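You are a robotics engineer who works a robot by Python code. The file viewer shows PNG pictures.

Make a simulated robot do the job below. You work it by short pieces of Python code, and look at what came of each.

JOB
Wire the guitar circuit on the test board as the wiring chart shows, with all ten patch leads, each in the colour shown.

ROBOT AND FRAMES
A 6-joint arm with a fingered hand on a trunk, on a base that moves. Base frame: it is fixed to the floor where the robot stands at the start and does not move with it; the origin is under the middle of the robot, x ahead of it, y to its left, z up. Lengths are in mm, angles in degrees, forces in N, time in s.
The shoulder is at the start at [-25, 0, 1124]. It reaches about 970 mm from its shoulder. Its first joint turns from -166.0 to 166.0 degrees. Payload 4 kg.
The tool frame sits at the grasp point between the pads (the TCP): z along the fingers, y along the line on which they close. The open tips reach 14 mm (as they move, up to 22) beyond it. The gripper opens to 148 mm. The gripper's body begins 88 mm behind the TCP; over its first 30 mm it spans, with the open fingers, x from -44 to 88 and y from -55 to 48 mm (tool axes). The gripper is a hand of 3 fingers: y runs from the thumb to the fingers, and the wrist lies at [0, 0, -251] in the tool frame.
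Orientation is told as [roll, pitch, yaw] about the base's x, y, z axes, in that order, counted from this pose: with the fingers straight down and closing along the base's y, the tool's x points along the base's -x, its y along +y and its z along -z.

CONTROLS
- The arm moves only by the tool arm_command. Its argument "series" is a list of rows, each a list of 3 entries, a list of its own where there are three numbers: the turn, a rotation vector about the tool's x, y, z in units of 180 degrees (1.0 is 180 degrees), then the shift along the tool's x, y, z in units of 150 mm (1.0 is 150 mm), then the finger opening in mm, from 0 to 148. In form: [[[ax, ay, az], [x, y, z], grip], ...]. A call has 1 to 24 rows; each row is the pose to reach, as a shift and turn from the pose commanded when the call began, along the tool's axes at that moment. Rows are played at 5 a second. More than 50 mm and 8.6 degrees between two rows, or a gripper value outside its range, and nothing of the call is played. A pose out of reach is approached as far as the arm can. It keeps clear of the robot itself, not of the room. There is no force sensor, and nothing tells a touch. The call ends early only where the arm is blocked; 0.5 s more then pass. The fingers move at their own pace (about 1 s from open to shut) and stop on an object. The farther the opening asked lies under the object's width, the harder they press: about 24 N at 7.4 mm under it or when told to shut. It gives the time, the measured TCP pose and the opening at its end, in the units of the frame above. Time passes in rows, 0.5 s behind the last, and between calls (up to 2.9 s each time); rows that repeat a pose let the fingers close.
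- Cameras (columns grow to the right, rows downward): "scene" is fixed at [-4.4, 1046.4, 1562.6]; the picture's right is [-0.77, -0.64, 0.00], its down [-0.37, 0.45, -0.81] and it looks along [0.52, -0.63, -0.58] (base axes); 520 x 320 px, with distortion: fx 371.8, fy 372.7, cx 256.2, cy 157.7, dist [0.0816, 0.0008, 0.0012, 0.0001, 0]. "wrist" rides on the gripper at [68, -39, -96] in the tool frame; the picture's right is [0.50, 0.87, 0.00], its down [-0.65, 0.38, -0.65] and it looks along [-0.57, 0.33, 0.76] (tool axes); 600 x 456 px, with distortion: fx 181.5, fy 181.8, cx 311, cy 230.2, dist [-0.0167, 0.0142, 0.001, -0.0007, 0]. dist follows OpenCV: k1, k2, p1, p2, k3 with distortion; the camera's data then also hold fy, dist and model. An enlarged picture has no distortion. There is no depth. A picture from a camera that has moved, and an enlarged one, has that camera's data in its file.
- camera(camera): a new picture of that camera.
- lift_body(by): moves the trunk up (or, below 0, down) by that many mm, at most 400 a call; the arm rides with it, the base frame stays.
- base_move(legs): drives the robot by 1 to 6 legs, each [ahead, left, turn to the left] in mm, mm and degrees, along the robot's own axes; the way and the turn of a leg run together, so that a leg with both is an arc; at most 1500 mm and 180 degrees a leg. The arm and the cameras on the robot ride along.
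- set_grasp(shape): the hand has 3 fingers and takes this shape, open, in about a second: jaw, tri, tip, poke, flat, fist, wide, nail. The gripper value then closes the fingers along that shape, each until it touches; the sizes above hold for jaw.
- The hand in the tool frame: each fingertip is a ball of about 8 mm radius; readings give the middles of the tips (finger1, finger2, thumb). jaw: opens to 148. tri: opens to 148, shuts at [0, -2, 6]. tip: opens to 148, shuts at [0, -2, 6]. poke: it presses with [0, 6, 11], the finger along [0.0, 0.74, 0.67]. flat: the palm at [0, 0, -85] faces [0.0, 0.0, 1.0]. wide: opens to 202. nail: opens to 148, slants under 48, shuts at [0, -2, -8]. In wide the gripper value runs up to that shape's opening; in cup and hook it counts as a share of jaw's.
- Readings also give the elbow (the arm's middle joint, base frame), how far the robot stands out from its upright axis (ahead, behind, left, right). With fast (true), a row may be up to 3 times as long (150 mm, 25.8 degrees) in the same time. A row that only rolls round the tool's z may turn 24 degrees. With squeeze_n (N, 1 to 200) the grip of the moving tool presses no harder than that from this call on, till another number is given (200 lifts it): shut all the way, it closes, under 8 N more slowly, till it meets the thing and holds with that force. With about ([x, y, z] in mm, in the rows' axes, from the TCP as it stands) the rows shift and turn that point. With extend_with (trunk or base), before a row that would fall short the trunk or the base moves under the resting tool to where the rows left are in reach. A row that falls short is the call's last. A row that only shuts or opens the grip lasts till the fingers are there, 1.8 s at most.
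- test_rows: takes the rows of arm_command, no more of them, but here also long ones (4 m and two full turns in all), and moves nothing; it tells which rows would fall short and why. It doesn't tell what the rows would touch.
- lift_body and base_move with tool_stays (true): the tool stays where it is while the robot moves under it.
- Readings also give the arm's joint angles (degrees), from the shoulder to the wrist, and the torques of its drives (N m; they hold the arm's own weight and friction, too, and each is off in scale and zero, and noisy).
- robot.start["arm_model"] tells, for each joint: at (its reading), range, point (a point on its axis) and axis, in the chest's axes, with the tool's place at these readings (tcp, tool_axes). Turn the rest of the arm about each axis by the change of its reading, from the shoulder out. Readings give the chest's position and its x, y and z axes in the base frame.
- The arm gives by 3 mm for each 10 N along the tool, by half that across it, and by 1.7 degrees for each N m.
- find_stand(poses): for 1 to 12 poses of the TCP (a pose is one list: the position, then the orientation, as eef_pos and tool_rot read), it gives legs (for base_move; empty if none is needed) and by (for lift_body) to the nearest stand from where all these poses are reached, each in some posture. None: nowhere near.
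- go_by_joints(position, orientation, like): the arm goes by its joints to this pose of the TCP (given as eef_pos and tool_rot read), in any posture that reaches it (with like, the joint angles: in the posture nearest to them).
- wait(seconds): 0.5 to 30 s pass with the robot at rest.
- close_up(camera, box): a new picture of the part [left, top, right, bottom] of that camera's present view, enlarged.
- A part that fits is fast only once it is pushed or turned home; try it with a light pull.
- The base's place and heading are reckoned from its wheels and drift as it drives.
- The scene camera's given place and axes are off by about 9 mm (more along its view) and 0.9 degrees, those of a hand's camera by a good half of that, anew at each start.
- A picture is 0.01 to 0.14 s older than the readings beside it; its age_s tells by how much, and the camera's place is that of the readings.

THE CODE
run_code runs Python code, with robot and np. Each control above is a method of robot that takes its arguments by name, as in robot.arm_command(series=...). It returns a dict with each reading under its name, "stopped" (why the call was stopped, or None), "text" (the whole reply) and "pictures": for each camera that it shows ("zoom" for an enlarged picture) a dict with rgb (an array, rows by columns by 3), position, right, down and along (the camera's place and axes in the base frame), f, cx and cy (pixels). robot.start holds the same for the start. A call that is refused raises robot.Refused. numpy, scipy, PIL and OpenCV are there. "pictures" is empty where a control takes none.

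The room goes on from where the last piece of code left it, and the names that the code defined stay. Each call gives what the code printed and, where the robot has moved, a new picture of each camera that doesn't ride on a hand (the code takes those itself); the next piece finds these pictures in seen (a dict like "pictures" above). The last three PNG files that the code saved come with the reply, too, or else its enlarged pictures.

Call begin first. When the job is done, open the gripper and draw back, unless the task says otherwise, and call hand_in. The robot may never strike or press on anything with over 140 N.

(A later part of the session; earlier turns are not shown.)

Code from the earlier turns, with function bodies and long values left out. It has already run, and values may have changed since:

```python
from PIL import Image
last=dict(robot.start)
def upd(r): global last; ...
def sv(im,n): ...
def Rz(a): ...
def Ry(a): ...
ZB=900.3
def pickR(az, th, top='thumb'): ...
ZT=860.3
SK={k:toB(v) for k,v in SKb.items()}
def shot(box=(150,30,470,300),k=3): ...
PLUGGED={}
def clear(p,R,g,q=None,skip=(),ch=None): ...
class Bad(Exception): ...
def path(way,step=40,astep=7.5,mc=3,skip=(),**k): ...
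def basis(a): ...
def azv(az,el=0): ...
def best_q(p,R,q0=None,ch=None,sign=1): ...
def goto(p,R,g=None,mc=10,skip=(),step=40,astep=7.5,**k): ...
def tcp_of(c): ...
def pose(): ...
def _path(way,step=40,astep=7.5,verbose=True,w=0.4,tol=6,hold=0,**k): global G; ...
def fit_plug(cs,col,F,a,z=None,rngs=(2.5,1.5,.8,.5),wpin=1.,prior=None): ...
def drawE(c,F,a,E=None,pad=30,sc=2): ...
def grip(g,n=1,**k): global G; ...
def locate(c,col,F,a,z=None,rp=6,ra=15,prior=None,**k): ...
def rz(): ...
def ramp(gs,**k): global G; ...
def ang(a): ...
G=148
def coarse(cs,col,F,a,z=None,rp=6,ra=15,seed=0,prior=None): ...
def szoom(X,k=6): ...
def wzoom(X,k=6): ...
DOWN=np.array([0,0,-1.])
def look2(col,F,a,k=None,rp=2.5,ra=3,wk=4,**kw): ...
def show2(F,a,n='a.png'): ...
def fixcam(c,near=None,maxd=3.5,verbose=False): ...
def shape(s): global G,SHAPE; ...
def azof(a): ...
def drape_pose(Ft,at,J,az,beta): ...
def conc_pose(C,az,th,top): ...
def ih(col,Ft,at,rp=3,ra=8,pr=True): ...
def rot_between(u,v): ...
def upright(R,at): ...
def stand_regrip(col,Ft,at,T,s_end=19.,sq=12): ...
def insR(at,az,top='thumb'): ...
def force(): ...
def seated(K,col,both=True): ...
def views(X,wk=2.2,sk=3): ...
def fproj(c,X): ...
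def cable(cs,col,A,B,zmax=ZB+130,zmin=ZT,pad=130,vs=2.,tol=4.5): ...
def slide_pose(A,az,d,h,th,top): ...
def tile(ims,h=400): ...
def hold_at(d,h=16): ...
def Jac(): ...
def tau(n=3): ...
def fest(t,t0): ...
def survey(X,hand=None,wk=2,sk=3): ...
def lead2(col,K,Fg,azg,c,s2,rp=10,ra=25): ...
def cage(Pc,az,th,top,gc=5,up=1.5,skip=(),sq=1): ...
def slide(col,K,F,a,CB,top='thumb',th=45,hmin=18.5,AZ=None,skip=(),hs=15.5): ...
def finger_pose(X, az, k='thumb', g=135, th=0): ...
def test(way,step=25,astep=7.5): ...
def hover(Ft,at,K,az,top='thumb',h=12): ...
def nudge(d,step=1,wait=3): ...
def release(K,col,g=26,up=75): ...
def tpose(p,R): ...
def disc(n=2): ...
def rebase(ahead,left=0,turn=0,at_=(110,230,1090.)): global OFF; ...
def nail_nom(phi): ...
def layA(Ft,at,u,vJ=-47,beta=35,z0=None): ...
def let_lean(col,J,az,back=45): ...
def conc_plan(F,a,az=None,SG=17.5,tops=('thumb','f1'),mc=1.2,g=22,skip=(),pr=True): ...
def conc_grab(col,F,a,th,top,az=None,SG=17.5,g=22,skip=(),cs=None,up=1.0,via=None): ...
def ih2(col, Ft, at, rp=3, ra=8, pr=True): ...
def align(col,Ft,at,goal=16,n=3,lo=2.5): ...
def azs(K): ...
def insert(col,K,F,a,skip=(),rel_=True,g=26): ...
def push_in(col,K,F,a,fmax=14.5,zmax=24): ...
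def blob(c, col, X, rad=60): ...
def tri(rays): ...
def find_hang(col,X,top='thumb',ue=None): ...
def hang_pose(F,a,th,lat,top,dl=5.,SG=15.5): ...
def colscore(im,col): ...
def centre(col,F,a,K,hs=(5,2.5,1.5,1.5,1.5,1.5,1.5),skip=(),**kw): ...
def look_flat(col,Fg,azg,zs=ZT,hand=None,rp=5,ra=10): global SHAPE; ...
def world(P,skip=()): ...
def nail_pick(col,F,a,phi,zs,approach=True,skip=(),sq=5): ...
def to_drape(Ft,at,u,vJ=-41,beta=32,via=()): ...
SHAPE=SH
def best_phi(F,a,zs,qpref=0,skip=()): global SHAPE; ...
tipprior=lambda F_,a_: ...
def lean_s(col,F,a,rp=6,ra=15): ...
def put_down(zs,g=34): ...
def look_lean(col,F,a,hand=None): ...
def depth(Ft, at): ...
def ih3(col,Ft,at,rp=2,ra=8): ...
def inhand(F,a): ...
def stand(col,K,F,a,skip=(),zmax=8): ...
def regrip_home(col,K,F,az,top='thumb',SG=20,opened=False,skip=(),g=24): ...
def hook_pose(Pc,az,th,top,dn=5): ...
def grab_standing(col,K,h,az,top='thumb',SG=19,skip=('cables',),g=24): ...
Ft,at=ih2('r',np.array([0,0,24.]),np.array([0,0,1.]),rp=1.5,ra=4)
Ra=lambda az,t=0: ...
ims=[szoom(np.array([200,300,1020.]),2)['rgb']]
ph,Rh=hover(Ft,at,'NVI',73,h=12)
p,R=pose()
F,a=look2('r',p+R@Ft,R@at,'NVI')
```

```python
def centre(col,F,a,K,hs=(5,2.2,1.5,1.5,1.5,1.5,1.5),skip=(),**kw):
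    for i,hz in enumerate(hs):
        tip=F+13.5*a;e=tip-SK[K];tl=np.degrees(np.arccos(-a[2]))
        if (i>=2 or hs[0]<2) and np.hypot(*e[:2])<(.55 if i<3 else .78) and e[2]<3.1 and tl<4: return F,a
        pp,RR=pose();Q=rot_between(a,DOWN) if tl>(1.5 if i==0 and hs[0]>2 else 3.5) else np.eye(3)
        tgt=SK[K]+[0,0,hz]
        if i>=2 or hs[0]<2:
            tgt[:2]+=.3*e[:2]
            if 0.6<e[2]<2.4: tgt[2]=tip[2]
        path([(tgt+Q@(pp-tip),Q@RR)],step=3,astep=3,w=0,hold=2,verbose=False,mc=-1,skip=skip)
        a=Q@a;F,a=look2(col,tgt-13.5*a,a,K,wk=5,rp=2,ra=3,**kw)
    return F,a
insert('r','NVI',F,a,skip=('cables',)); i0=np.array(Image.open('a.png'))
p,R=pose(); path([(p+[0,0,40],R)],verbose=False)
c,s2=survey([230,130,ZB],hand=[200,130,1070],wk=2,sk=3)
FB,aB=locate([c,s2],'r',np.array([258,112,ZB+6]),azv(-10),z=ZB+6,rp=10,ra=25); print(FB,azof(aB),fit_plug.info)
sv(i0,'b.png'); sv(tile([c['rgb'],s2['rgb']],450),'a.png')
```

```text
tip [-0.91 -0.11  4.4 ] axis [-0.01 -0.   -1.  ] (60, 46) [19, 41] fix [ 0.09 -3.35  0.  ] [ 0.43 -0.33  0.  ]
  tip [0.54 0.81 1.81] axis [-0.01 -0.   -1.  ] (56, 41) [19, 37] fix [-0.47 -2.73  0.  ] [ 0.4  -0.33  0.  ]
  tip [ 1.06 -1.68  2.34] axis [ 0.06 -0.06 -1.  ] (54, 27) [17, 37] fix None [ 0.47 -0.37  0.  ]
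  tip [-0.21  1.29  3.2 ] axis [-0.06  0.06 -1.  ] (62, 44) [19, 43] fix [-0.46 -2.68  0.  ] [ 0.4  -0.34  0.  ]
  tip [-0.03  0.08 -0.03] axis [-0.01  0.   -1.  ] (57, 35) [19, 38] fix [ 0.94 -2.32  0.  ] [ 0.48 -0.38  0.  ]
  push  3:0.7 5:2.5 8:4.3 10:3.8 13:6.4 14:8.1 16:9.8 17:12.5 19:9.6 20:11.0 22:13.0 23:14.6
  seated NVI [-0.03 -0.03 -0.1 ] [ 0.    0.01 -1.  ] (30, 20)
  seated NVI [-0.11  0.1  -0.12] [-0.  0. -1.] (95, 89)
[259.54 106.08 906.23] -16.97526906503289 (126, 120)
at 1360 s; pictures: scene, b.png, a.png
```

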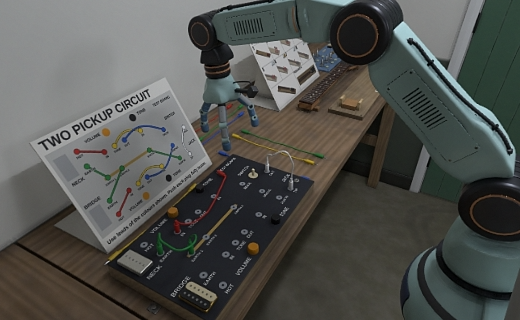

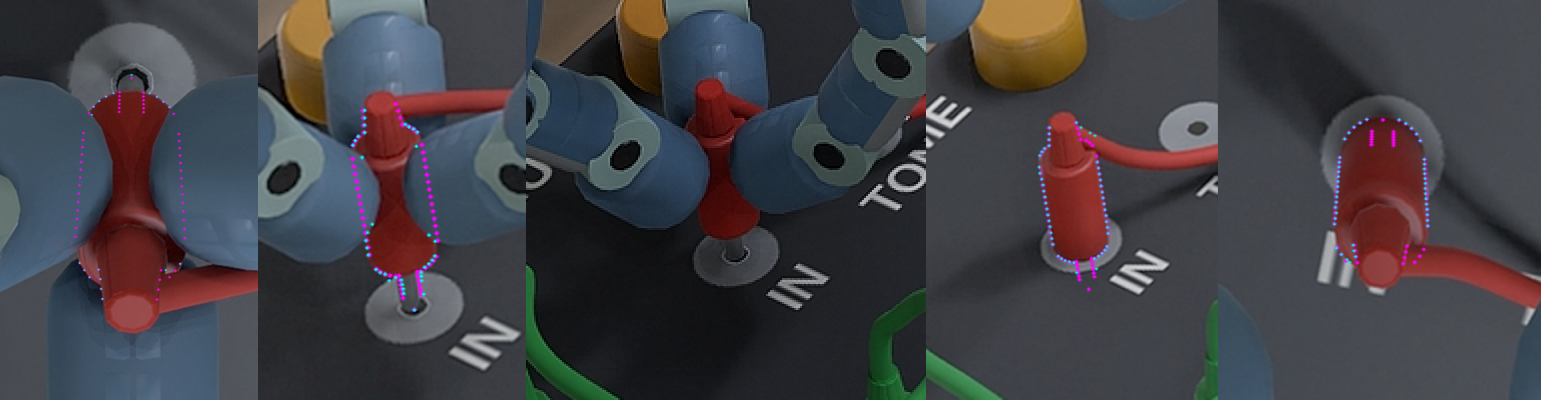

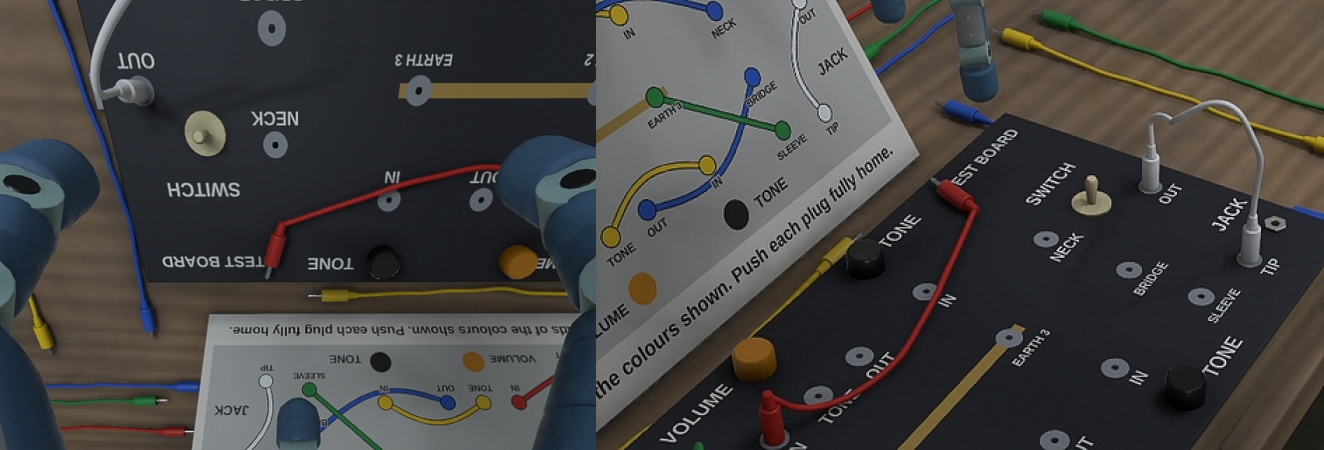

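```python
RB=7.7
def pinch_pose(F,a,zs,th,top,SP=20.5,dz=0.):
    az=azof(a); R=pickR(az,th,top); y=pickR(az,th,'thumb')[:,1]
    L=np.r_[(F-azv(az)*SP)[:2],zs+RB+dz]; return L-y*7.85-R[:,2]*6,R
def pinch_plan(F,a,zs,ths=(45,),skip=()):
    sk=(('board','bench') if zs>ZB-1 else ('bench',))+tuple(skip)
    for th in ths:
        for top in ('thumb','f1','f2'):
            p,R=pinch_pose(F,a,zs,th,top); q=best_q(p,R); q2=best_q(p+[0,0,50],R)
            print('  ',th,top,None if q is None else q.round(),None if q2 is None else q2.round(),clear(p,R,21,q,sk)[:2])
pinch_plan(FB,aB,ZB,(38,45))
```

```text
38 thumb [  -2.   32.    0.  108. -110.   12.  -55.] [ -2.  26.   0. 107. -81.  11. -85.] [(16.7, 'switch', 6), (23.7, 'swbase', 6)]
   38 f1 None [ -2.  26.   0. 107. -81.  11. 155.] [(16.7, 'switch', 16), (23.7, 'swbase', 16)]
   38 f2 [  -2.   32.    0.  108. -110.   12.   65.] [ -2.  26.   0. 107. -80.  11.  34.] [(16.7, 'switch', 26), (23.7, 'swbase', 26)]
   45 thumb [  -3.   32.    0.  113. -139.   21.  -26.] [  -3.   26.    0.  113. -125.   17.  -40.] [(13.8, 'switch', 6), (18.4, 'swbase', 6)]
   45 f1 [  -3.   32.    0.  113. -139.   21. -146.] [  -3.   26.    0.  113. -126.   17. -160.] [(13.8, 'switch', 16), (18.4, 'swbase', 16)]
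   45 f2 [  -3.   32.    0.  113. -139.   21.   94.] [  -3.   26.    0.  113. -125.   17.   80.] [(13.8, 'switch', 26), (18.4, 'swbase', 26)]
at 1360 s; pictures: none, as the robot has not moved
```

```python
def flat_pinch(col,F,a,zs,th=45,top='thumb',SP=20.5,sq=8,skip=(),g=22,hi=70,gc=8):
    sk=(('board',) if zs>ZB-1 else ())+('bench',)+tuple(skip)
    F=np.array([F[0],F[1],zs+6.]); a=azv(azof(a)); p,R=pinch_pose(F,a,zs,th,top,SP)
    if SHAPE!='jaw': shape('jaw')
    if G>40: grip(g,1,squeeze_n=200)
    goto(p+[0,0,hi],R,g,verbose=False,skip=skip,astep=5,mc=4); path([(p+[0,0,14],R)],step=14,hold=2,w=.6,verbose=False,skip=skip,mc=2)
    c=fixcam(wzoom(F-a*8,4),F); F2,a2=locate(c,col,F,a,z=zs+6,rp=3,ra=5); print('  refit',(F2-F).round(1),round(azof(a2)-azof(a),1),fit_plug.info,c['nfix'])
    if fit_plug.info[1]<20 or np.linalg.norm(F2-F)>6: sv(drawE(c,F2,a2,fit_plug.E[0]),'a.png'); raise Bad('poor fit')
    F,a=F2,azv(azof(a2)); F[2]=zs+6; p,R=pinch_pose(F,a,zs,th,top,SP); p=p+(pose()[0]-tcp_of(c)[0])*[.85,.85,0]
    path([(p+[0,0,6],R)],hold=1,w=0,verbose=False,skip=sk,mc=0); f0=force(); log=''
    for dz in (3.5,2,1,0,-1,-2,-3):
        _path([(p+[0,0,dz],R)],w=0); f=force()-f0; log+=f' {dz}:{f:.1f}'
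        if f>3.5: break
    print('  down',log); ims=[shot((260,162,360,238),4)['rgb']]
    Ft,at=R.T@(F-p),R.T@a
    ramp(list(np.linspace(g,gc,10))+[gc]*2,squeeze_n=sq); Ft,at=ih3(col,Ft,at,rp=1.5,ra=4); ims.append(ih.c['rgb'])
    p=pose()[0]; _path([(p+[0,0,14],R)],w=0,step=5,hold=1); Ft,at=ih3(col,Ft,at,rp=2,ra=7); ims.append(ih.c['rgb'])
    flat_pinch.ims=ims; sv(tile(ims,400),'a.png'); return Ft,at
Ft,at=flat_pinch('r',FB,aB,ZB)
```

```text
refit [-0.3  2.   0.2] -0.5 (55, 53) 0
  down  3.5:-0.9 2:-0.2 1:0.8 0:1.4 -1:3.7
   [-1.2 -8.8 24.7] [ 0.02 -0.72  0.7 ] ang 45.9 s [-23.7 -23.4 -15.6] d [14.1 12.7 16.1] in [-7.3, 12.3, 13.0] (34, 25) gap 16.2
   [-1.4 -8.9 24.8] [ 0.02 -0.72  0.7 ] ang 45.9 s [-23.9 -23.5 -15.7] d [14.1 12.6 16.1] in [-7.3, 12.2, 13.0] (36, 21) gap 16.1
at 1378 s; pictures: scene, a.png
```

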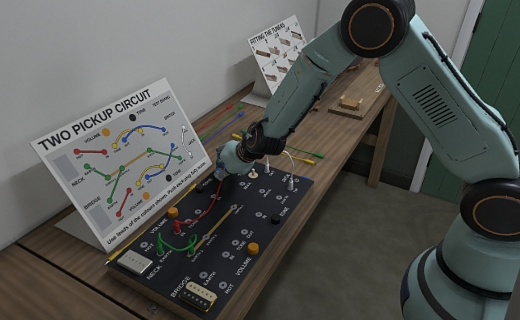

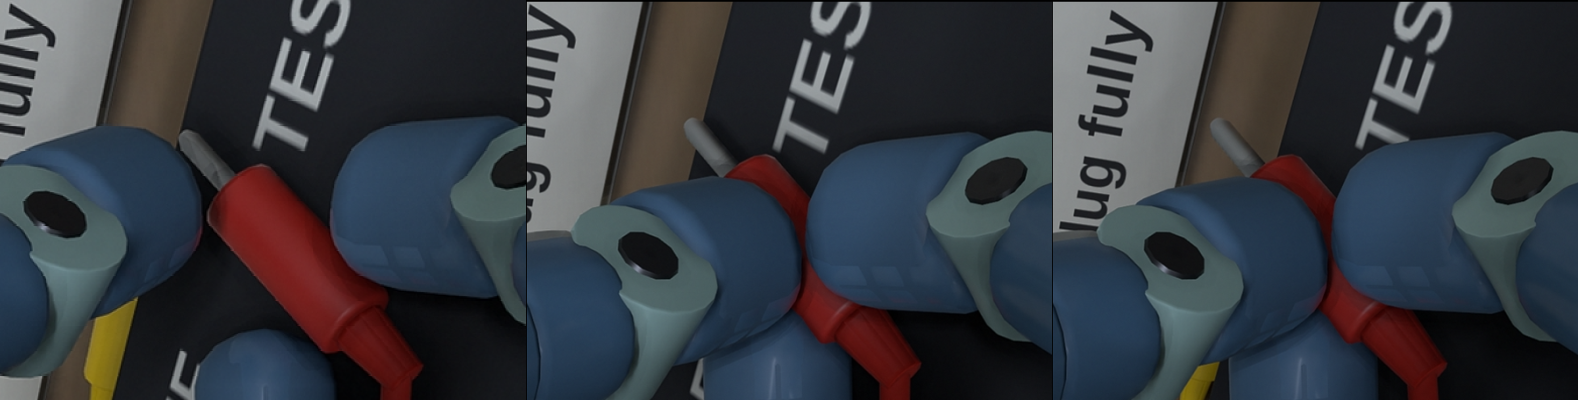

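```python
p,R=pose(); path([(p+[-25,25,10],R)],step=10,hold=2,w=.6,verbose=False)
for i in range(2):
    p,R=pose(); F,a=look2('r',p+R@Ft,R@at,rp=2,ra=4); Ft,at=inhand(F,a); print(Ft,at,ang(at),depth(Ft,at),rz())
    if i==0: upd(robot.wait(seconds=3))
show2(F,a)
```

```text
tip [248.41 129.69 932.91] axis [ 0.96 -0.23 -0.16] (57, 32) [34, 23] fix None [ 0.38 -0.62  0.  ]
[ 1.52 -9.51 18.76] [-0.07 -0.58  0.81] 36.0 [1.5, 8.6, 4.3] ('r', array([11.8, 11.5,  8.7]), 'z', array([3.7, 2.6, 2.3]), 16.1, 1379.4)
  tip [249.42 128.75 933.49] axis [ 0.95 -0.3  -0.05] (56, 37) [34, 22] fix None [ 0.35 -0.47  0.  ]
[ 1.05 -9.62 20.05] [-0.   -0.68  0.74] 42.5 [-1.8, 9.8, 7.4] ('r', array([11.8, 11.5,  8.7]), 'z', array([3.7, 2.6, 2.3]), 16.1, 1382.4)
at 1382 s; pictures: scene, a.png
```

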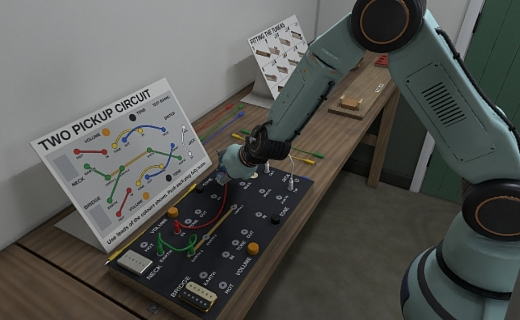

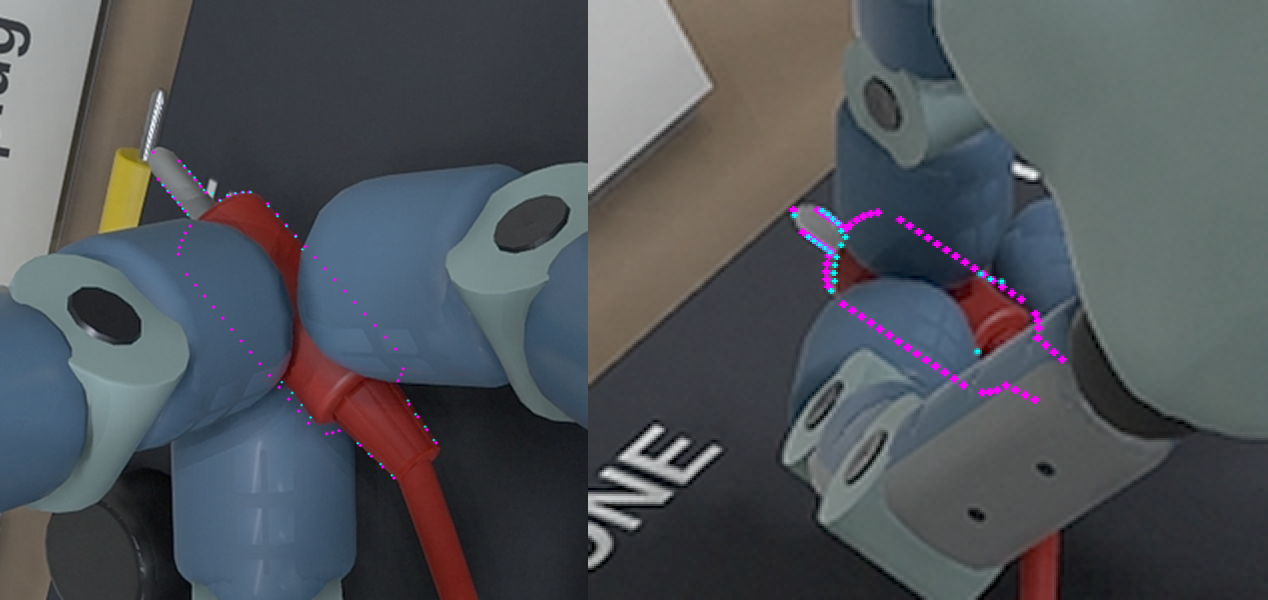

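```python
Ft,at=np.array([0,-9,22.5]),np.array([0,-.707,.707])
ph,Rh=hover(Ft,at,'NH',-85,h=14); print(best_q(ph,Rh),clear(ph-[0,0,21],Rh,14)[:3])
goto(np.array([215,200,1010.]),pickR(-45,5,'thumb'),astep=6,step=20,verbose=False)
goto(np.array([240,340,1060.]),Rh,astep=6,step=20,verbose=False); print(rz())
path([(np.array([250,520,1040.]),Rh),(np.array([252,500,990.]),Rh),(ph+[0,10,15],Rh),(ph,Rh)],step=20,hold=2,w=.6); print(rz())
p,R=pose(); F,a=look2('r',p+R@Ft,R@at,'NH',rp=3,ra=6); Ft,at=inhand(F,a); print(Ft,at,ang(at),depth(Ft,at))
sv(tile([szoom(np.array([230,400,930.]),3)['rgb'],drawE(look2.c,F,a,look2.E[0],pad=90),drawE(look2.s,F,a,look2.E[1],pad=50)],420),'a.png')
```

```text
[  -8.74   53.22    0.     60.     48.85   66.77 -111.07] [(5.4, 'board', 20), (15.7, 'pNE', 3), (17.4, 'vN', 27)]
('r', array([13.4, 12.5, 12.7]), 'z', array([6.9, 6.2, 5.6]), 7.5, 1389.6)
at [250.07 407.59 950.33] gap 7.3 q [  -9.   53.    0.   60.   49.   67. -111.] clr (27.4, 'pNE', 2)
('r', array([12.7, 11.3, 12.7]), 'z', array([5.7, 6.1, 5.6]), 7.3, 1394.8)
  tip [11.75 -9.07 21.47] axis [ 0.05 -0.29 -0.96] (12, 11) [7, 5] fix [ 0.3  -0.75  0.  ] [ 0.26 -0.26  0.  ]
[-10.25  -7.38  14.79] [-0.03 -0.88  0.47] 62.2 [-1.3, 0.7, 14.6]
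at 1395 s; pictures: scene, a.png
```

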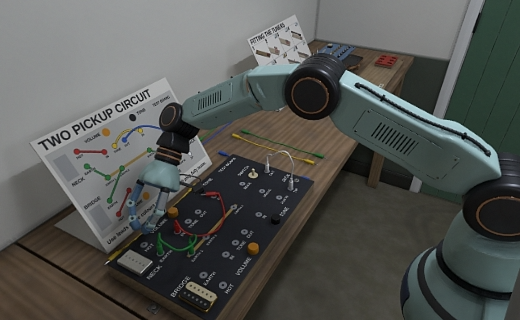

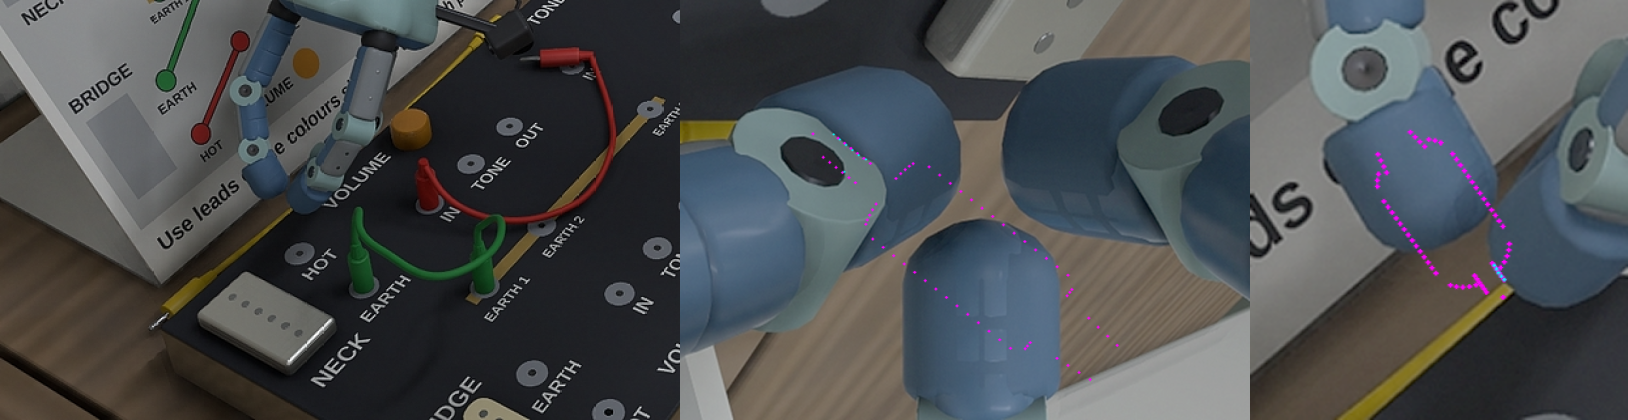

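```python
p,R=pose(); path([(p+[-10,-20,110],R)],verbose=False)
def find_flat(col,X,zs,hand=None,azg=None,wk=2.5):
    X=np.array([X[0],X[1],zs+6.]); c,s2=survey(X,hand=[X[0]-25,X[1],max(zs+160,1040)] if hand is None else hand,wk=wk,sk=4)
    o,d,w=blob(c,col,X,50); M=o+d*(X[2]-o[2])/d[2]; best=None
    for az in (range(0,360,45) if azg is None else (azg,)):
        F,a=coarse([c],col,M+azv(az)*13,azv(az),zs+6,2,15)
        if best is None or coarse.s>best[0]: best=(coarse.s,F,a)
    F,a=locate([c],col,best[1],best[2],z=zs+6,rp=1.5,ra=4); print('  lies',F.round(1),round(azof(a),1),fit_plug.info)
    sv(tile([drawE(c,F,a,fit_plug.E[0],pad=170,sc=1),s2['rgb']],380),'a.png'); find_flat.c,find_flat.s=c,s2
    return F,a
FB,aB=find_flat('r',[215,205],ZB); pinch_plan(FB,aB,ZB)
```

```text
lies [228.4 207.7 906.4] 35.7 (63, 63)
   45 thumb [  5.  32.   0. 113. 106.  30.  39.] [  5.  26.   0. 113.  96.  29.  51.] [(6.5, 'cW', 33), (13.2, 'tN', 20)]
   45 f1 [  5.  32.   0. 113. 106.  30. -81.] [  5.  26.   0. 113.  96.  29. -69.] [(6.5, 'cW', 33), (13.2, 'tN', 0)]
   45 f2 [  5.  32.   0. 113. 106.  30. 159.] [  5.  26.   0. 113.  96.  29. 171.] [(6.5, 'cW', 33), (13.2, 'tN', 10)]
at 1398 s; pictures: scene, a.png
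```

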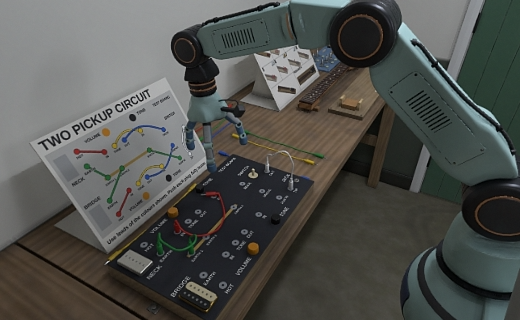

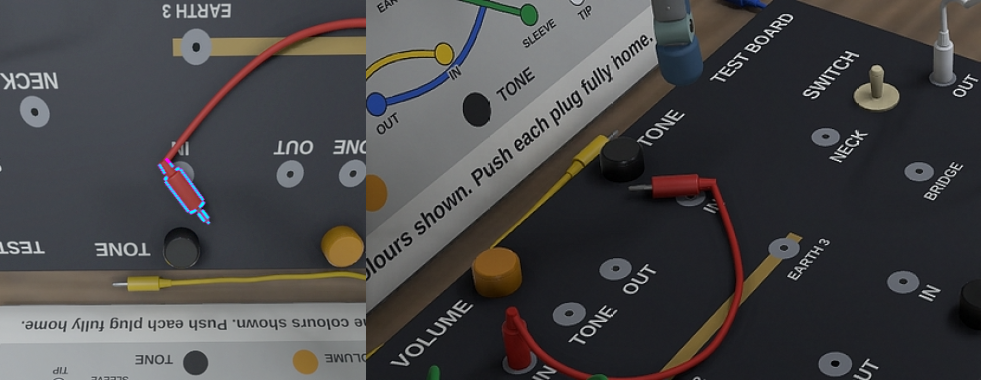

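```python
def flat_pinch(col,F,a,zs,th=45,top='thumb',SP=20.,sq=5,skip=(),g=22,hi=70,gc=8,sink=3.2,lift=14):
    sk=(('board',) if zs>ZB-1 else ())+('bench',)+tuple(skip)
    F=np.array([F[0],F[1],zs+6.]); a=azv(azof(a)); p,R=pinch_pose(F,a,zs,th,top,SP)
    if SHAPE!='jaw': shape('jaw')
    if G>40: grip(g,1,squeeze_n=200)
    goto(p+[0,0,hi],R,g,verbose=False,skip=skip,astep=5,mc=4); path([(p+[0,0,14],R)],step=14,hold=2,w=.6,verbose=False,skip=skip,mc=2)
    c=fixcam(wzoom(F-a*8,4),F); F2,a2=locate(c,col,F,a,z=zs+6,rp=3,ra=5); print('  refit',(F2-F).round(1),round(azof(a2)-azof(a),1),fit_plug.info,c['nfix'])
    if fit_plug.info[1]<20 or np.linalg.norm(F2-F)>6: sv(drawE(c,F2,a2,fit_plug.E[0]),'a.png'); raise Bad('poor fit')
    F,a=F2,azv(azof(a2)); F[2]=zs+6; p,R=pinch_pose(F,a,zs,th,top,SP); p=p+(pose()[0]-tcp_of(c)[0])*[.85,.85,0]
    path([(p+[0,0,6],R)],hold=1,w=0,verbose=False,skip=sk,mc=0); f0=force(); log=''
    for dz in (3.5,2,1,0,-1,-2,-3):
        _path([(p+[0,0,dz],R)],w=0); f=force()-f0; log+=f' {dz}:{f:.1f}'
        if f>2.5: break
    ims=[shot((260,162,360,238),4)['rgb']]; Ft,at=R.T@(F-p),R.T@a; p=pose()[0]
    gs=list(np.linspace(g,gc,12))+[gc]*3
    _path([(p-[0,0,sink*min(1,(i+1)/14)],R,float(gg)) for i,gg in enumerate(gs)],w=0,tol=9,squeeze_n=sq); print('  down',log,'closed',round(force()-f0,1),*rz())
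    ims.append(shot((260,162,360,238),4)['rgb'])
    _path([(p+[0,0,lift],R)],w=0,step=4,hold=1); Ft,at=ih3(col,Ft,at,rp=2,ra=7); ims.append(ih.c['rgb']); print('  ',*rz())
    flat_pinch.ims=ims; sv(tile(ims,400),'a.png'); return Ft,at
Ft,at=flat_pinch('r',FB,aB,ZB,th=42,SP=19,skip=('cW',))
```

```text
refit [-0.1  4.7  0.4] -0.4 (57, 42) 0
  down  3.5:0.0 2:1.7 1:2.3 0:4.0 closed 1.5 r [12.7 11.1 10.9] z [4.7 4.3 4. ] 15.2 1428.5
   [-0.2 -6.  19.4] [ 0.01 -0.75  0.66] ang 48.5 s [-18.1 -18.6  -6.6] d [13.  11.2 14.8] in [-4.3, 10.2, 11.4] (35, 24) gap 15.2
   r [12.7 12.  10.9] z [3.9 4.2 4. ] 15.2 1429.8
at 1430 s; pictures: scene, a.png
```

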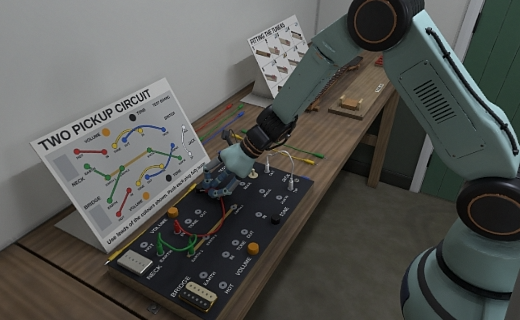

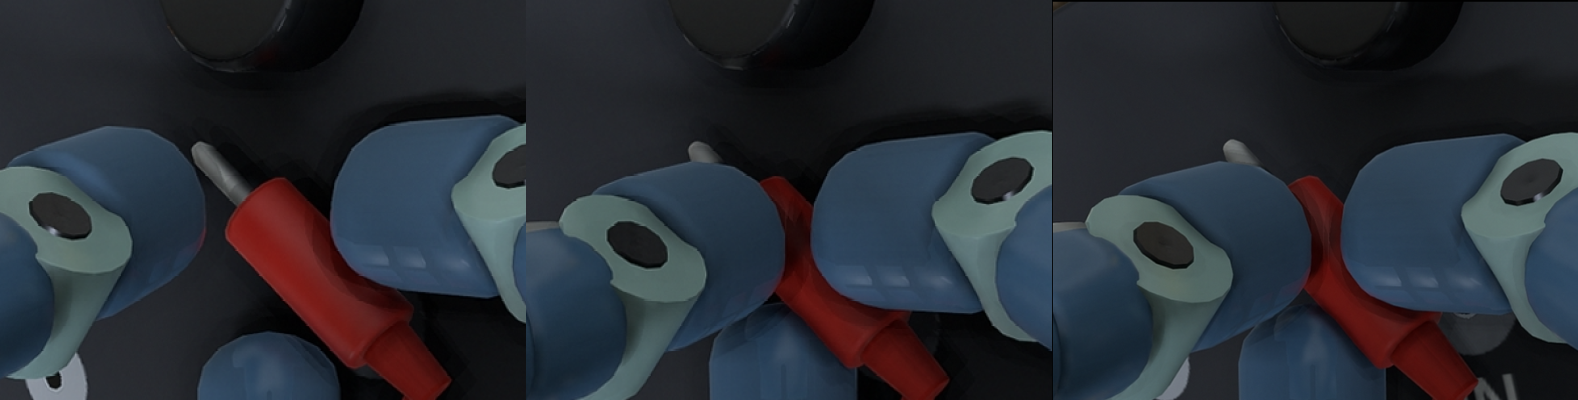

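```python
Ft,at=np.array([0,-7.5,18.5]),np.array([0,-.745,.667])
ph,Rh=hover(Ft,at,'NH',-85,h=14); print(clear(ph-[0,0,21],Rh,14)[:3])
def held(): 
    if last['finger_gap']<9.5 and np.hypot(*np.array(last['fingertips'])[:,:2].T).mean()>0 and np.mean(np.array(last['fingertips'])[:,2])>5.4: raise Bad('lost? '+str(rz()))
p,R=pose(); path([(p+[0,10,45],R)],step=10,verbose=False,skip=('cW',)); held()
goto(np.array([232,300,1020.]),Rh,astep=4,step=12,verbose=False); print(rz()); held()
Ft2,at2=ih3('r',Ft,at); i0=ih.c['rgb']
path([(np.array([250,490,1020.]),Rh),(np.array([252,480,985.]),Rh),(ph+[0,10,15],Rh),(ph,Rh)],step=15,hold=2,w=.6); print(rz()); held()
p,R=pose(); F,a=look2('r',p+R@Ft,R@at,'NH',rp=3,ra=6); Ft,at=inhand(F,a); print(Ft,at,ang(at),depth(Ft,at))
sv(tile([i0,szoom(np.array([230,400,930.]),3)['rgb'],drawE(look2.c,F,a,look2.E[0],pad=60),drawE(look2.s,F,a,look2.E[1],pad=40)],360),'a.png')
```

```text
[(0.7, 'board', 20), (12.6, 'vN', 27), (14.9, 'pNE', 3)]
('r', array([12., 12., 13.]), 'z', array([6. , 5.4, 5.6]), 7.9, 1449.8)
Traceback (most recent call last):
  File "code203", line 6, in <module>
    goto(np.array([232,300,1020.]),Rh,astep=4,step=12,verbose=False); print(rz()); held()
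                                                                                   ~~~~^^
  File "code203", line 4, in held
    if last['finger_gap']<9.5 and np.hypot(*np.array(last['fingertips'])[:,:2].T).mean()>0 and np.mean(np.array(last['fingertips'])[:,2])>5.4: raise Bad('lost? '+str(rz()))
                                                                                                                                               ^^^^^^^^^^^^^^^^^^^^^^^^^^^^^
Bad: lost? ('r', array([12., 12., 13.]), 'z', array([6. , 5.4, 5.6]), 7.9, 1449.8)
at 1450 s; pictures: scene
```

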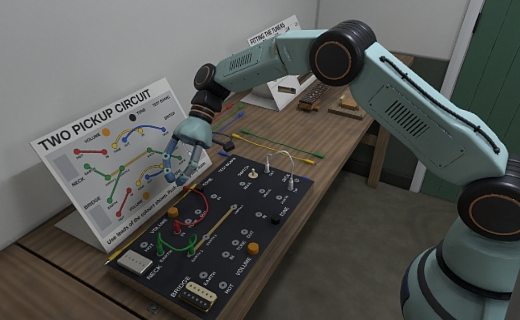

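```python
c,s2=survey([250,230,ZB],hand=[215,240,1100],wk=1.8,sk=3.5)
sv(tile([c['rgb'],s2['rgb']],450),'a.png')
```

```text
at 1453 s; pictures: scene, a.png
```

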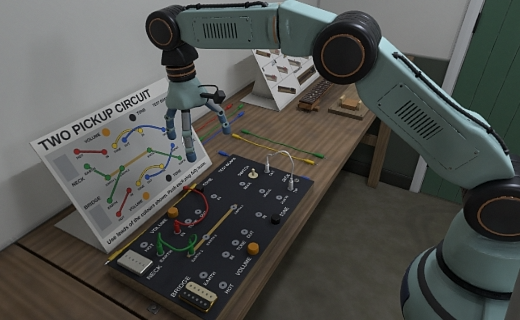

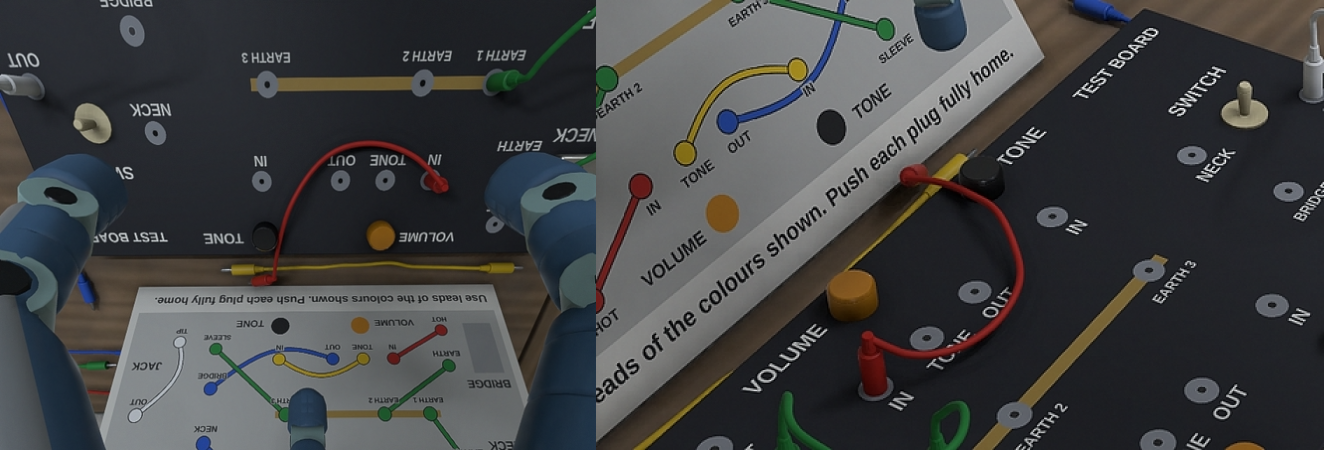

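```python
X=np.array([315,198,880.]); c=fixcam(wzoom(X,3.5),X); s=fixcam(szoom(X+[-30,20,20],6),X)
M,res=tri([blob(c,'r',X,30),blob(s,'r',X,30)]); print(M,res)
a0=azv(-70,-42); F,a=locate([c,s],'r',M+13*a0,a0,rp=3,ra=15,prior=lambda F_,a_:[((F_+13.5*a_)[2]-ZT-1.3)/1.5]); let_lean.c=c; let_lean.s=s
print(F,azof(a),np.degrees(np.arccos(-a[2])),F-36*a,F+13.5*a,fit_plug.info)
sv(tile([drawE(c,F,a,fit_plug.E[0],pad=130),drawE(s,F,a,fit_plug.E[1],pad=100)],420),'a.png')
def conc_search(F,a,SG=16,mc=0.,g=21,skip=(),maxmis=42,n=5,cab=None):
    # any hand direction near the plug's axis and any roll
    out=[]; e1,e2=basis(a)
    for m in range(0,maxmis+1,7):
        for b in (range(0,360,20) if m else (0,)):
            z=np.cos(np.radians(m))*a+np.sin(np.radians(m))*(np.cos(np.radians(b))*e1+np.sin(np.radians(b))*e2)
            if z[2]>-.55: continue
            Rb=rot_between(DOWN,z)@pickR(0,0,'thumb')
            for ro in range(0,120,10):
                R=Rb@Rz(ro); p=F-a*SG-z*6; at=R.T@a; T=np.array([azv(f)*(g/2+8) for f in (30,150,270)]); s_=T@at-SG
                if s_.min()<-24.5 or s_.max()>-3: continue
                cl=min((min(x for x in clear(p-z*bk,R,g,None,skip) if x[2]<34) for bk in (0,15)))
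                if cl[0]>=mc: out.append((m-min(cl[0],4)*2,m,b,ro,cl,p,R))
    out.sort(key=lambda o:o[0]); res=[]
    for o in out[:40]:
        for k in (0,120,240):
            R=o[6]@Rz(k); q=best_q(o[5],R)
            if q is None or abs(q[6])>160 or q[5]<20 or clear(o[5],R,g,q,skip)[0][0]<mc: continue
            res.append((o[5],R)); print('  ',len(res)-1,'mis',o[1],'z',R[:,2].round(2),'thumb az',round(azof(-R[:,1])),o[4],q.round())
        if len(res)>=n: break
    return res
res=conc_search(F,a,mc=-2)
```

```text
[318.11 188.09 877.85] [0.1, 0.1]
[324.86 176.63 868.42] -60.515369640527666 54.57114457741145 [310.42 202.17 889.29] [330.28 167.06 860.6 ] (101, 89)
   0 mis 21 z [ 0.3  -0.47 -0.83] thumb az -5 (-1.1, 'bench', 10) [ -16.   55.    0.   63.  -45.   52. -129.]
   1 mis 21 z [ 0.3  -0.47 -0.83] thumb az -133 (-1.1, 'bench', 10) [-16.  55.   0.  63. -45.  52.  -9.]
   2 mis 21 z [ 0.3  -0.47 -0.83] thumb az 108 (-1.1, 'bench', 10) [-16.  55.   0.  63. -45.  52. 111.]
   3 mis 21 z [ 0.19 -0.54 -0.82] thumb az -15 (-1.5, 'bench', 10) [ -16.   61.    0.   50.  -41.   65. -126.]
   4 mis 21 z [ 0.19 -0.54 -0.82] thumb az -143 (-1.5, 'bench', 10) [-16.  61.   0.  50. -41.  65.  -6.]
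   5 mis 21 z [ 0.19 -0.54 -0.82] thumb az 98 (-1.5, 'bench', 10) [-17.  61.   0.  50. -41.  65. 114.]
at 1453 s; pictures: a.png
```

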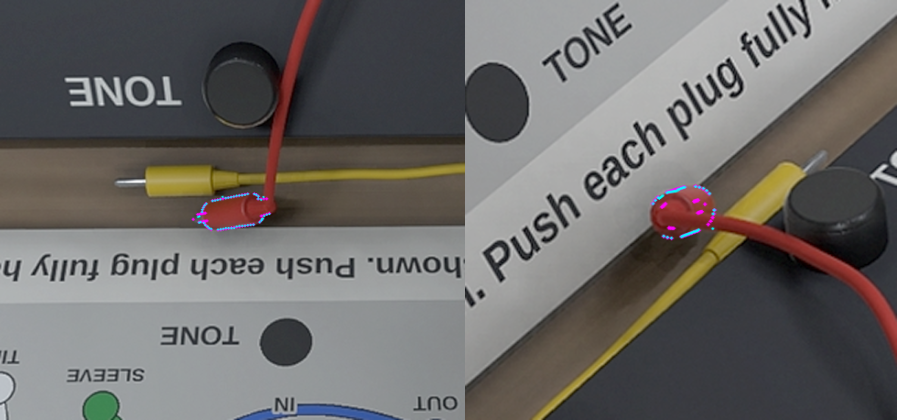

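```python
def ring_grab(col,F,a,R,SG=16.5,g=21,skip=(),sh=1.0,back=35,onb=True,lift=20):
    z=R[:,2]; n=a-(a@z)*z; n=n/max(np.linalg.norm(n),1e-6); n=n-(n@a)*a; n/=max(np.linalg.norm(n),1e-6)
    P=lambda F,a:F-a*SG+n*sh-z*6
    p=P(F,a); goto(p-z*(back+20)+[0,0,25],R,g,verbose=False,skip=skip,mc=4,astep=6); path([(p-z*back,R)],step=12,hold=2,w=.6,verbose=False,mc=0,skip=skip)
    c2=wzoom(F-a*15,4); pri=(lambda F_,a_:[((F_+13.5*a_)[2]-ZT-1.2)/.7]) if onb else None
    # the plug's pose is kept; only the hand camera's offset across its view is fitted
    F2,a2=locate([c2],col,F,a,rp=2.5,ra=2,prior=lambda F_,a_:list((a_-a)/.02)+[((F_-F)@((F-c2['position'])/np.linalg.norm(F-c2['position'])))/.7])
    print('  refit',(F2-F).round(1),(a2-a).round(2),fit_plug.info); ims=[drawE(c2,F2,a2,fit_plug.E[0],pad=120)]
    if np.linalg.norm(F2-F)>6 or fit_plug.info[1]<18: sv(ims[0],'a.png'); raise Bad('doubtful refit')
    F,a=F2,a2; p=P(F,a)+.8*(pose()[0]-tcp_of(c2)[0])
    path([(p-z*10,R)],step=8,w=0,mc=-4,verbose=False,skip=skip); f0=force(); path([(p,R)],step=4,hold=1,w=0,mc=-4,verbose=False,skip=skip); print('  contact',round(force()-f0,1))
    Ft,at=R.T@(F-p),R.T@a; ims.append(shot((260,162,360,238),4)['rgb'])
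    ramp(list(np.linspace(g,8,13))+[8]*2,squeeze_n=5); Ft,at=ih2(col,Ft,at); print('   in',depth(Ft,at),*rz()); ims.append(ih.c['rgb'])
    sv(tile(ims,400),'a.png'); return Ft,at
p,R=res[1]; print([(p+R@(azv(f)*18.5+[0,0,6])).round() for f in (30,150,270)])
Ft,at=ring_grab('r',F,a,R,SG=17,sh=1.)
```

```text
[array([314., 203., 868.]), array([336., 187., 885.]), array([306., 175., 881.])]
  refit [ 1.1  0.8 -2.3] [-0.02 -0.01 -0.  ] (39, 27)
  contact 3.6
   [  3.6 -12.   18.3] [ 0.19 -0.59  0.78] ang 38.3 s [-20.3 -23.9 -10.2] d [12.5 11.3  8. ] (18, 11) gap 13.5
   in [5.3, 5.7, 4.1] r [12.1 11.9 12.3] z [3.7 4.4 6. ] 13.5 1462.1
at 1462 s; pictures: scene, a.png
```

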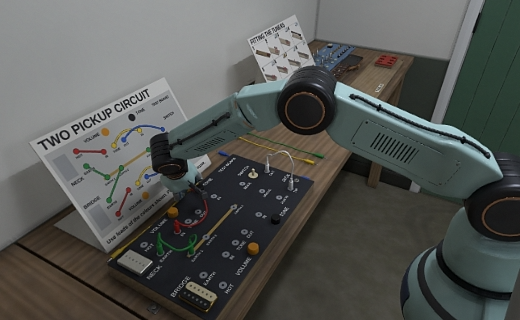

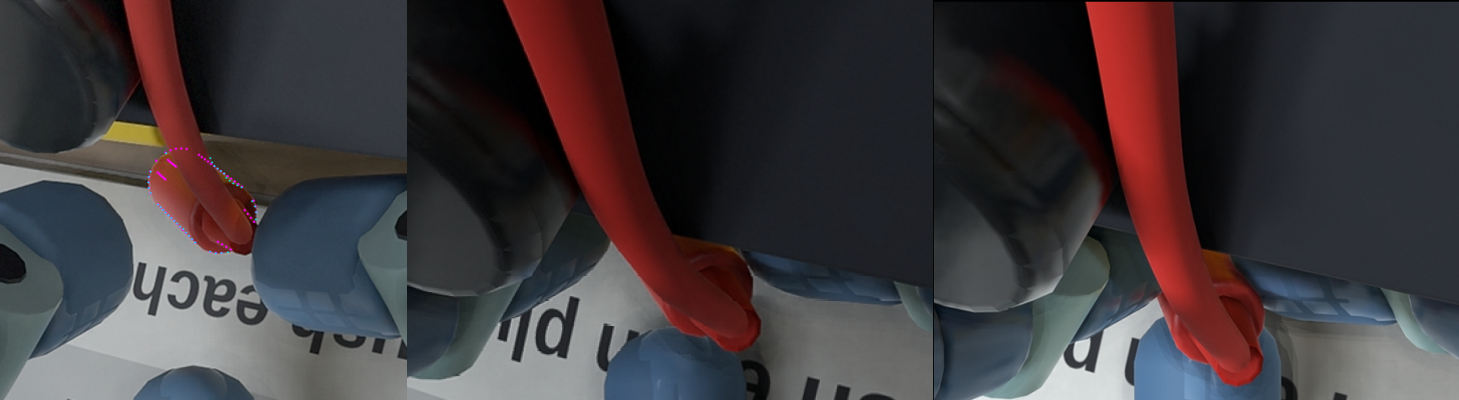

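```python
p,R=pose(); print(clear(p,R,14)[:4])
path([(p-R[:,2]*10+[0,0,8],R),(p-R[:,2]*15+[0,0,55],R)],step=5,hold=1,w=.3,mc=-4,verbose=False)
Ft,at=ih2('r',np.array([0,0,5.])+R.T@a*17,R.T@a,rp=2,ra=8); print(depth(Ft,at),rz())
p,R=pose(); F,a=look2('r',p+R@Ft,R@at,rp=2,ra=5); show2(F,a)
```

```text
[(0.6, 'bench', 0), (1.6, 'chart', 10), (2.8, 'board', 7), (5.3, 'tN', 26)]
   [ 1.8  3.  21.7] [0.06 0.11 0.99] ang 7.1 s [-17.1 -17.7 -17.4] d [11.  12.2 13.6] (19, 10) gap 13.4
[4.3, 7.8, 6.2] ('r', array([12.1, 11.9, 12.3]), 'z', array([3.7, 4.4, 6. ]), 13.4, 1465.5)
  tip [310.9  181.34 917.27] axis [-0.29 -0.41 -0.86] (52, 17) [31, 21] fix None [ 0.46 -0.5   0.  ]
at 1466 s; pictures: scene, a.png
```

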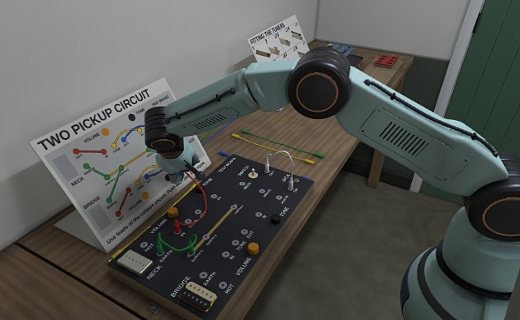

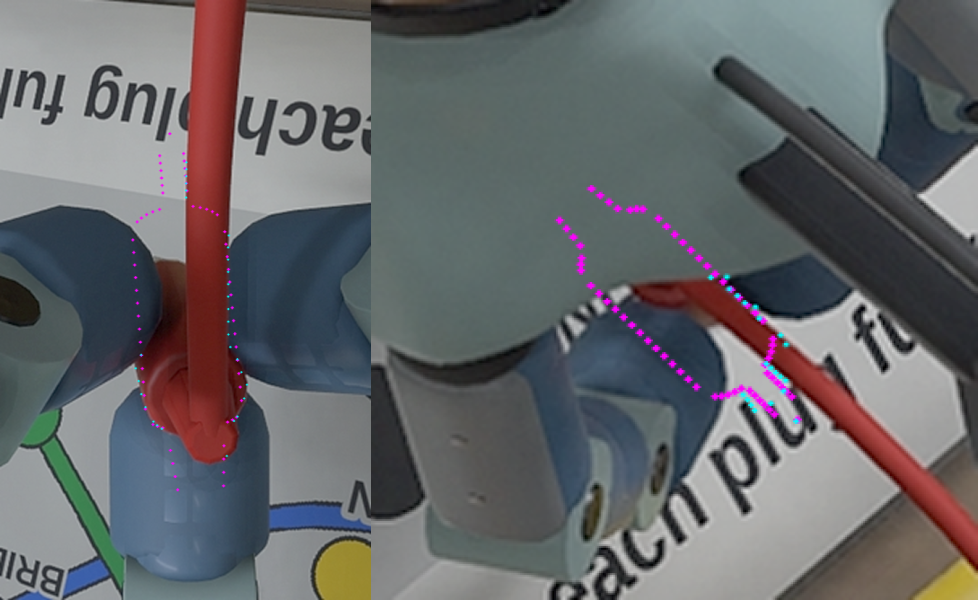

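```python
p,R=pose(); Ru=lambda az:pickR(az,0,'thumb')
grip(6,3,squeeze_n=12)
goto(np.array([275,260,1020.]),Ru(-160),step=14,astep=5,verbose=False)
grip(6,2,squeeze_n=3); grip(6,3,squeeze_n=14); print(rz())
path([(np.array([275,380,1040.]),Ry(-10)@Ru(160)),(np.array([270,520,1020.]),Ry(-18)@Ru(120)),(np.array([262,480,990.]),Ry(-8)@Ru(90)),(np.array([249,418,962.]),Ru(73))],step=15,astep=6,hold=2,w=.6)
Ft,at=ih2('r',np.array([0,0,22.]),np.array([0,0,1.]),rp=2,ra=8); print(depth(Ft,at),rz())
p,R=pose(); F,a=look2('r',p+R@Ft,R@at,'NH',rp=2,ra=6)
sv(tile([szoom(np.array([230,400,930.]),3)['rgb'],drawE(look2.c,F,a,look2.E[0],pad=90),drawE(look2.s,F,a,look2.E[1],pad=50)],420),'a.png')
```

```text
('r', array([10.2, 10.7, 12.5]), 'z', array([3.6, 5.4, 4.6]), 10.9, 1470.6)
at [248.76 418.59 962.34] gap 10.9 q [-25.  56.   0.  42.  -3.  76. 132.] clr (28.1, 'cG1', 13)
   [-1.4 -1.1 19.2] [-0.11  0.    0.99] ang 6.3 s [-16.5 -12.9 -14.7] d [10.6 11.4 11.3] (22, 16) gap 10.9
[7.0, 5.1, 4.4] ('r', array([10.2, 10.7, 12.5]), 'z', array([3.6, 5.4, 4.6]), 10.9, 1477.8)
  tip [-2.64 -0.12 27.77] axis [-0.08  0.03 -1.  ] (58, 37) [21, 37] fix [ 0.4  -3.09  0.  ] [ 0.32 -0.33  0.  ]
at 1478 s; pictures: scene, a.png
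```

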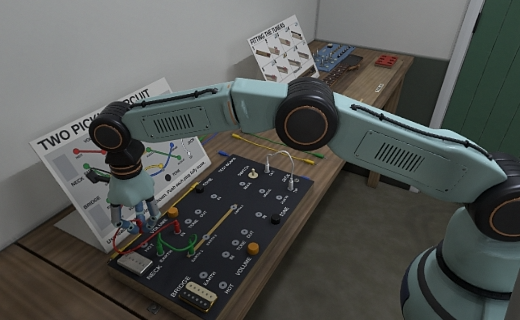

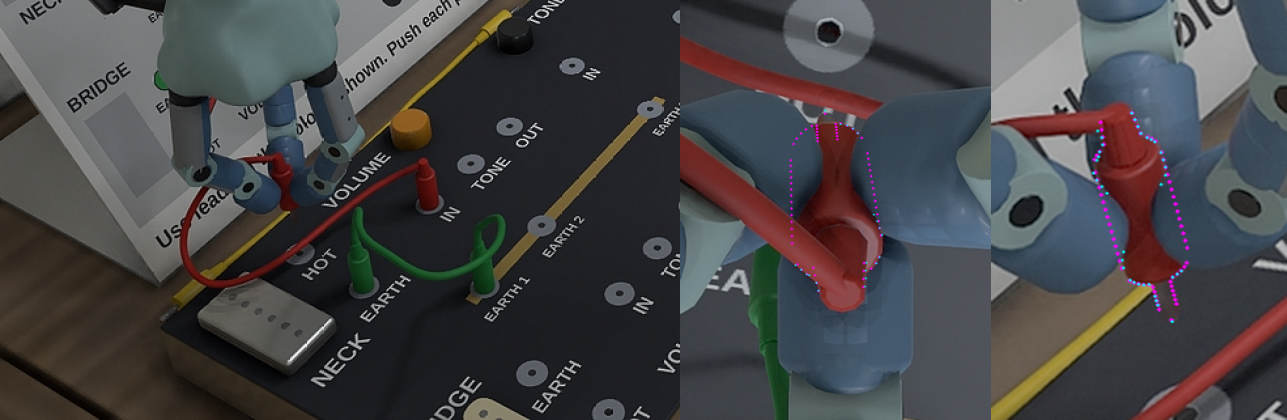

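```python
insert('r','NH',F,a,skip=('cables',))
```

```text
tip [-5.59  0.25  6.24] axis [-0.16  0.01 -0.99] (55, 28) [17, 38] fix [-1.17 -2.45  0.  ] [ 0.23 -0.24  0.  ]
  tip [-3.08  2.    4.52] axis [-0.02  0.03 -1.  ] (53, 22) [18, 35] fix None [ 0.37 -0.26  0.  ]
  tip [-2.76  3.47  2.76] axis [-0.08  0.1  -0.99] (52, 24) [20, 32] fix None [ 0.27 -0.28  0.  ]
  tip [ 6.47  0.32 -2.36] axis [ 0.17 -0.05 -0.98] (50, 22) [29, 21] fix None [ 0.27 -0.29  0.  ]
  tip [ 8.27 -6.84  2.93] axis [ 0.2  -0.16 -0.97] (43, 16) [17, 26] fix None [ 0.36 -0.27  0.  ]
  tip [ 2.27 -0.84  2.77] axis [-0.11  0.08 -0.99] (54, 41) [17, 37] fix [-0.25 -2.77  0.  ] [ 0.24 -0.25  0.  ]
  tip [-7.5   4.    3.22] axis [-0.12  0.05 -0.99] (53, 30) [17, 36] fix None [ 0.38 -0.27  0.  ]
Traceback (most recent call last):
  File "code209", line 1, in <module>
    insert('r','NH',F,a,skip=('cables',))
    ~~~~~~^^^^^^^^^^^^^^^^^^^^^^^^^^^^^^^
  File "code155", line 4, in insert
    if np.hypot(*e[:2])>.8 or e[2]>3.5: sv(tile(ims,450),'a.png'); raise Bad('not centred')
                                                                   ^^^^^^^^^^^^^^^^^^^^^^^^
Bad: not centred
at 1487 s; pictures: scene, a.png
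```

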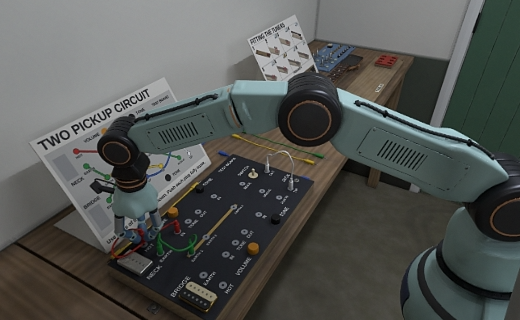

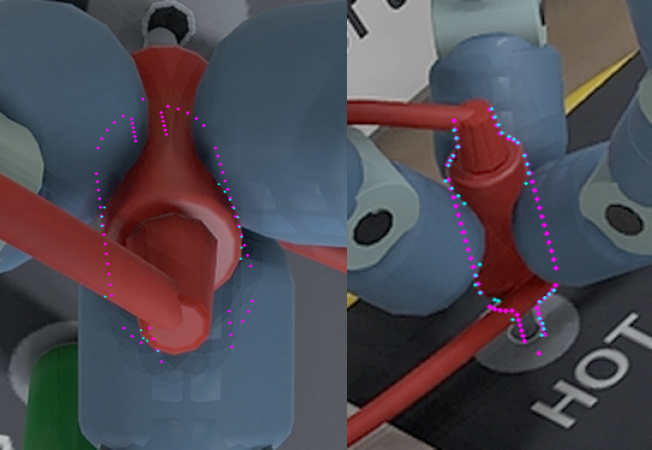

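```python
def look2(col,F,a,k=None,rp=2.5,ra=3,wk=4,sp=2.,sa=3.,**kw):
    c=wzoom(F,wk); c1=fixcam(c,F)
    if not c1['nfix']:
        cw=fixcam(wzoom(F,2.2),F); fx=cw.get('fix',getattr(look2,'fx',np.zeros(3))); c1=dict(c); c1['position']=c['position']+fx; c1['fix']=fx
    look2.fx=c1['fix']; c=c1; s=fixcam(szoom(F-a*5,6),F)
    F0=F+tcp_of(c)[0]-pose()[0] if k is None or (F+13.5*a-SK[k])[2]>-1 else F; a0=a
    pri=lambda F_,a_:list((F_-a_*13-F0+a0*13)/sp)+list((a_-a0)/np.radians(sa))
    F,a=locate([c,s],col,F0,a,rp=rp,ra=ra,prior=pri,**kw); look2.c,look2.s,look2.E=c,s,fit_plug.E
    tip=F+13.5*a
    print('  tip',(tip if k is None else tip-SK[k]).round(1),'axis',a.round(2),fit_plug.info,[len(e) for e in fit_plug.E],'fix',c['fix'][:2].round(1))
    return F,a
ph,Rh=hover(Ft,at,'NH',73,h=9); p,R=pose()
path([(p+[0,0,7],R),(ph,Rh)],step=3,astep=3,hold=2,w=.5,mc=0,skip=('cables',))
Ft,at=ih2('r',Ft,at,rp=1.5,ra=5); i0=drawE(ih.c,Ft,at,fit_plug.E[0])
p,R=pose(); F,a=look2('r',p+R@Ft,R@at,'NH',rp=1.5,ra=3)
sv(tile([i0,drawE(look2.c,F,a,look2.E[0],pad=90),drawE(look2.s,F,a,look2.E[1],pad=50)],500),'a.png')
```

```text
at [248.63 417.31 942.96] gap 11.0 q [-26.  51.   0.  54.  -8.  63. 135.] clr (11.8, 'pNE', 14)
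   [-2.3  0.  22.7] [-0.05 -0.01  1.  ] ang 2.9 s [-19.6 -17.  -18. ] d [11.2  9.4 12.8] (20, 15) gap 11.0
  tip [ 1.7 -3.6 10.5] axis [ 0.11 -0.07 -0.99] (44, 26) [11, 33] fix [0. 0.]
at 1489 s; pictures: scene, a.png
```

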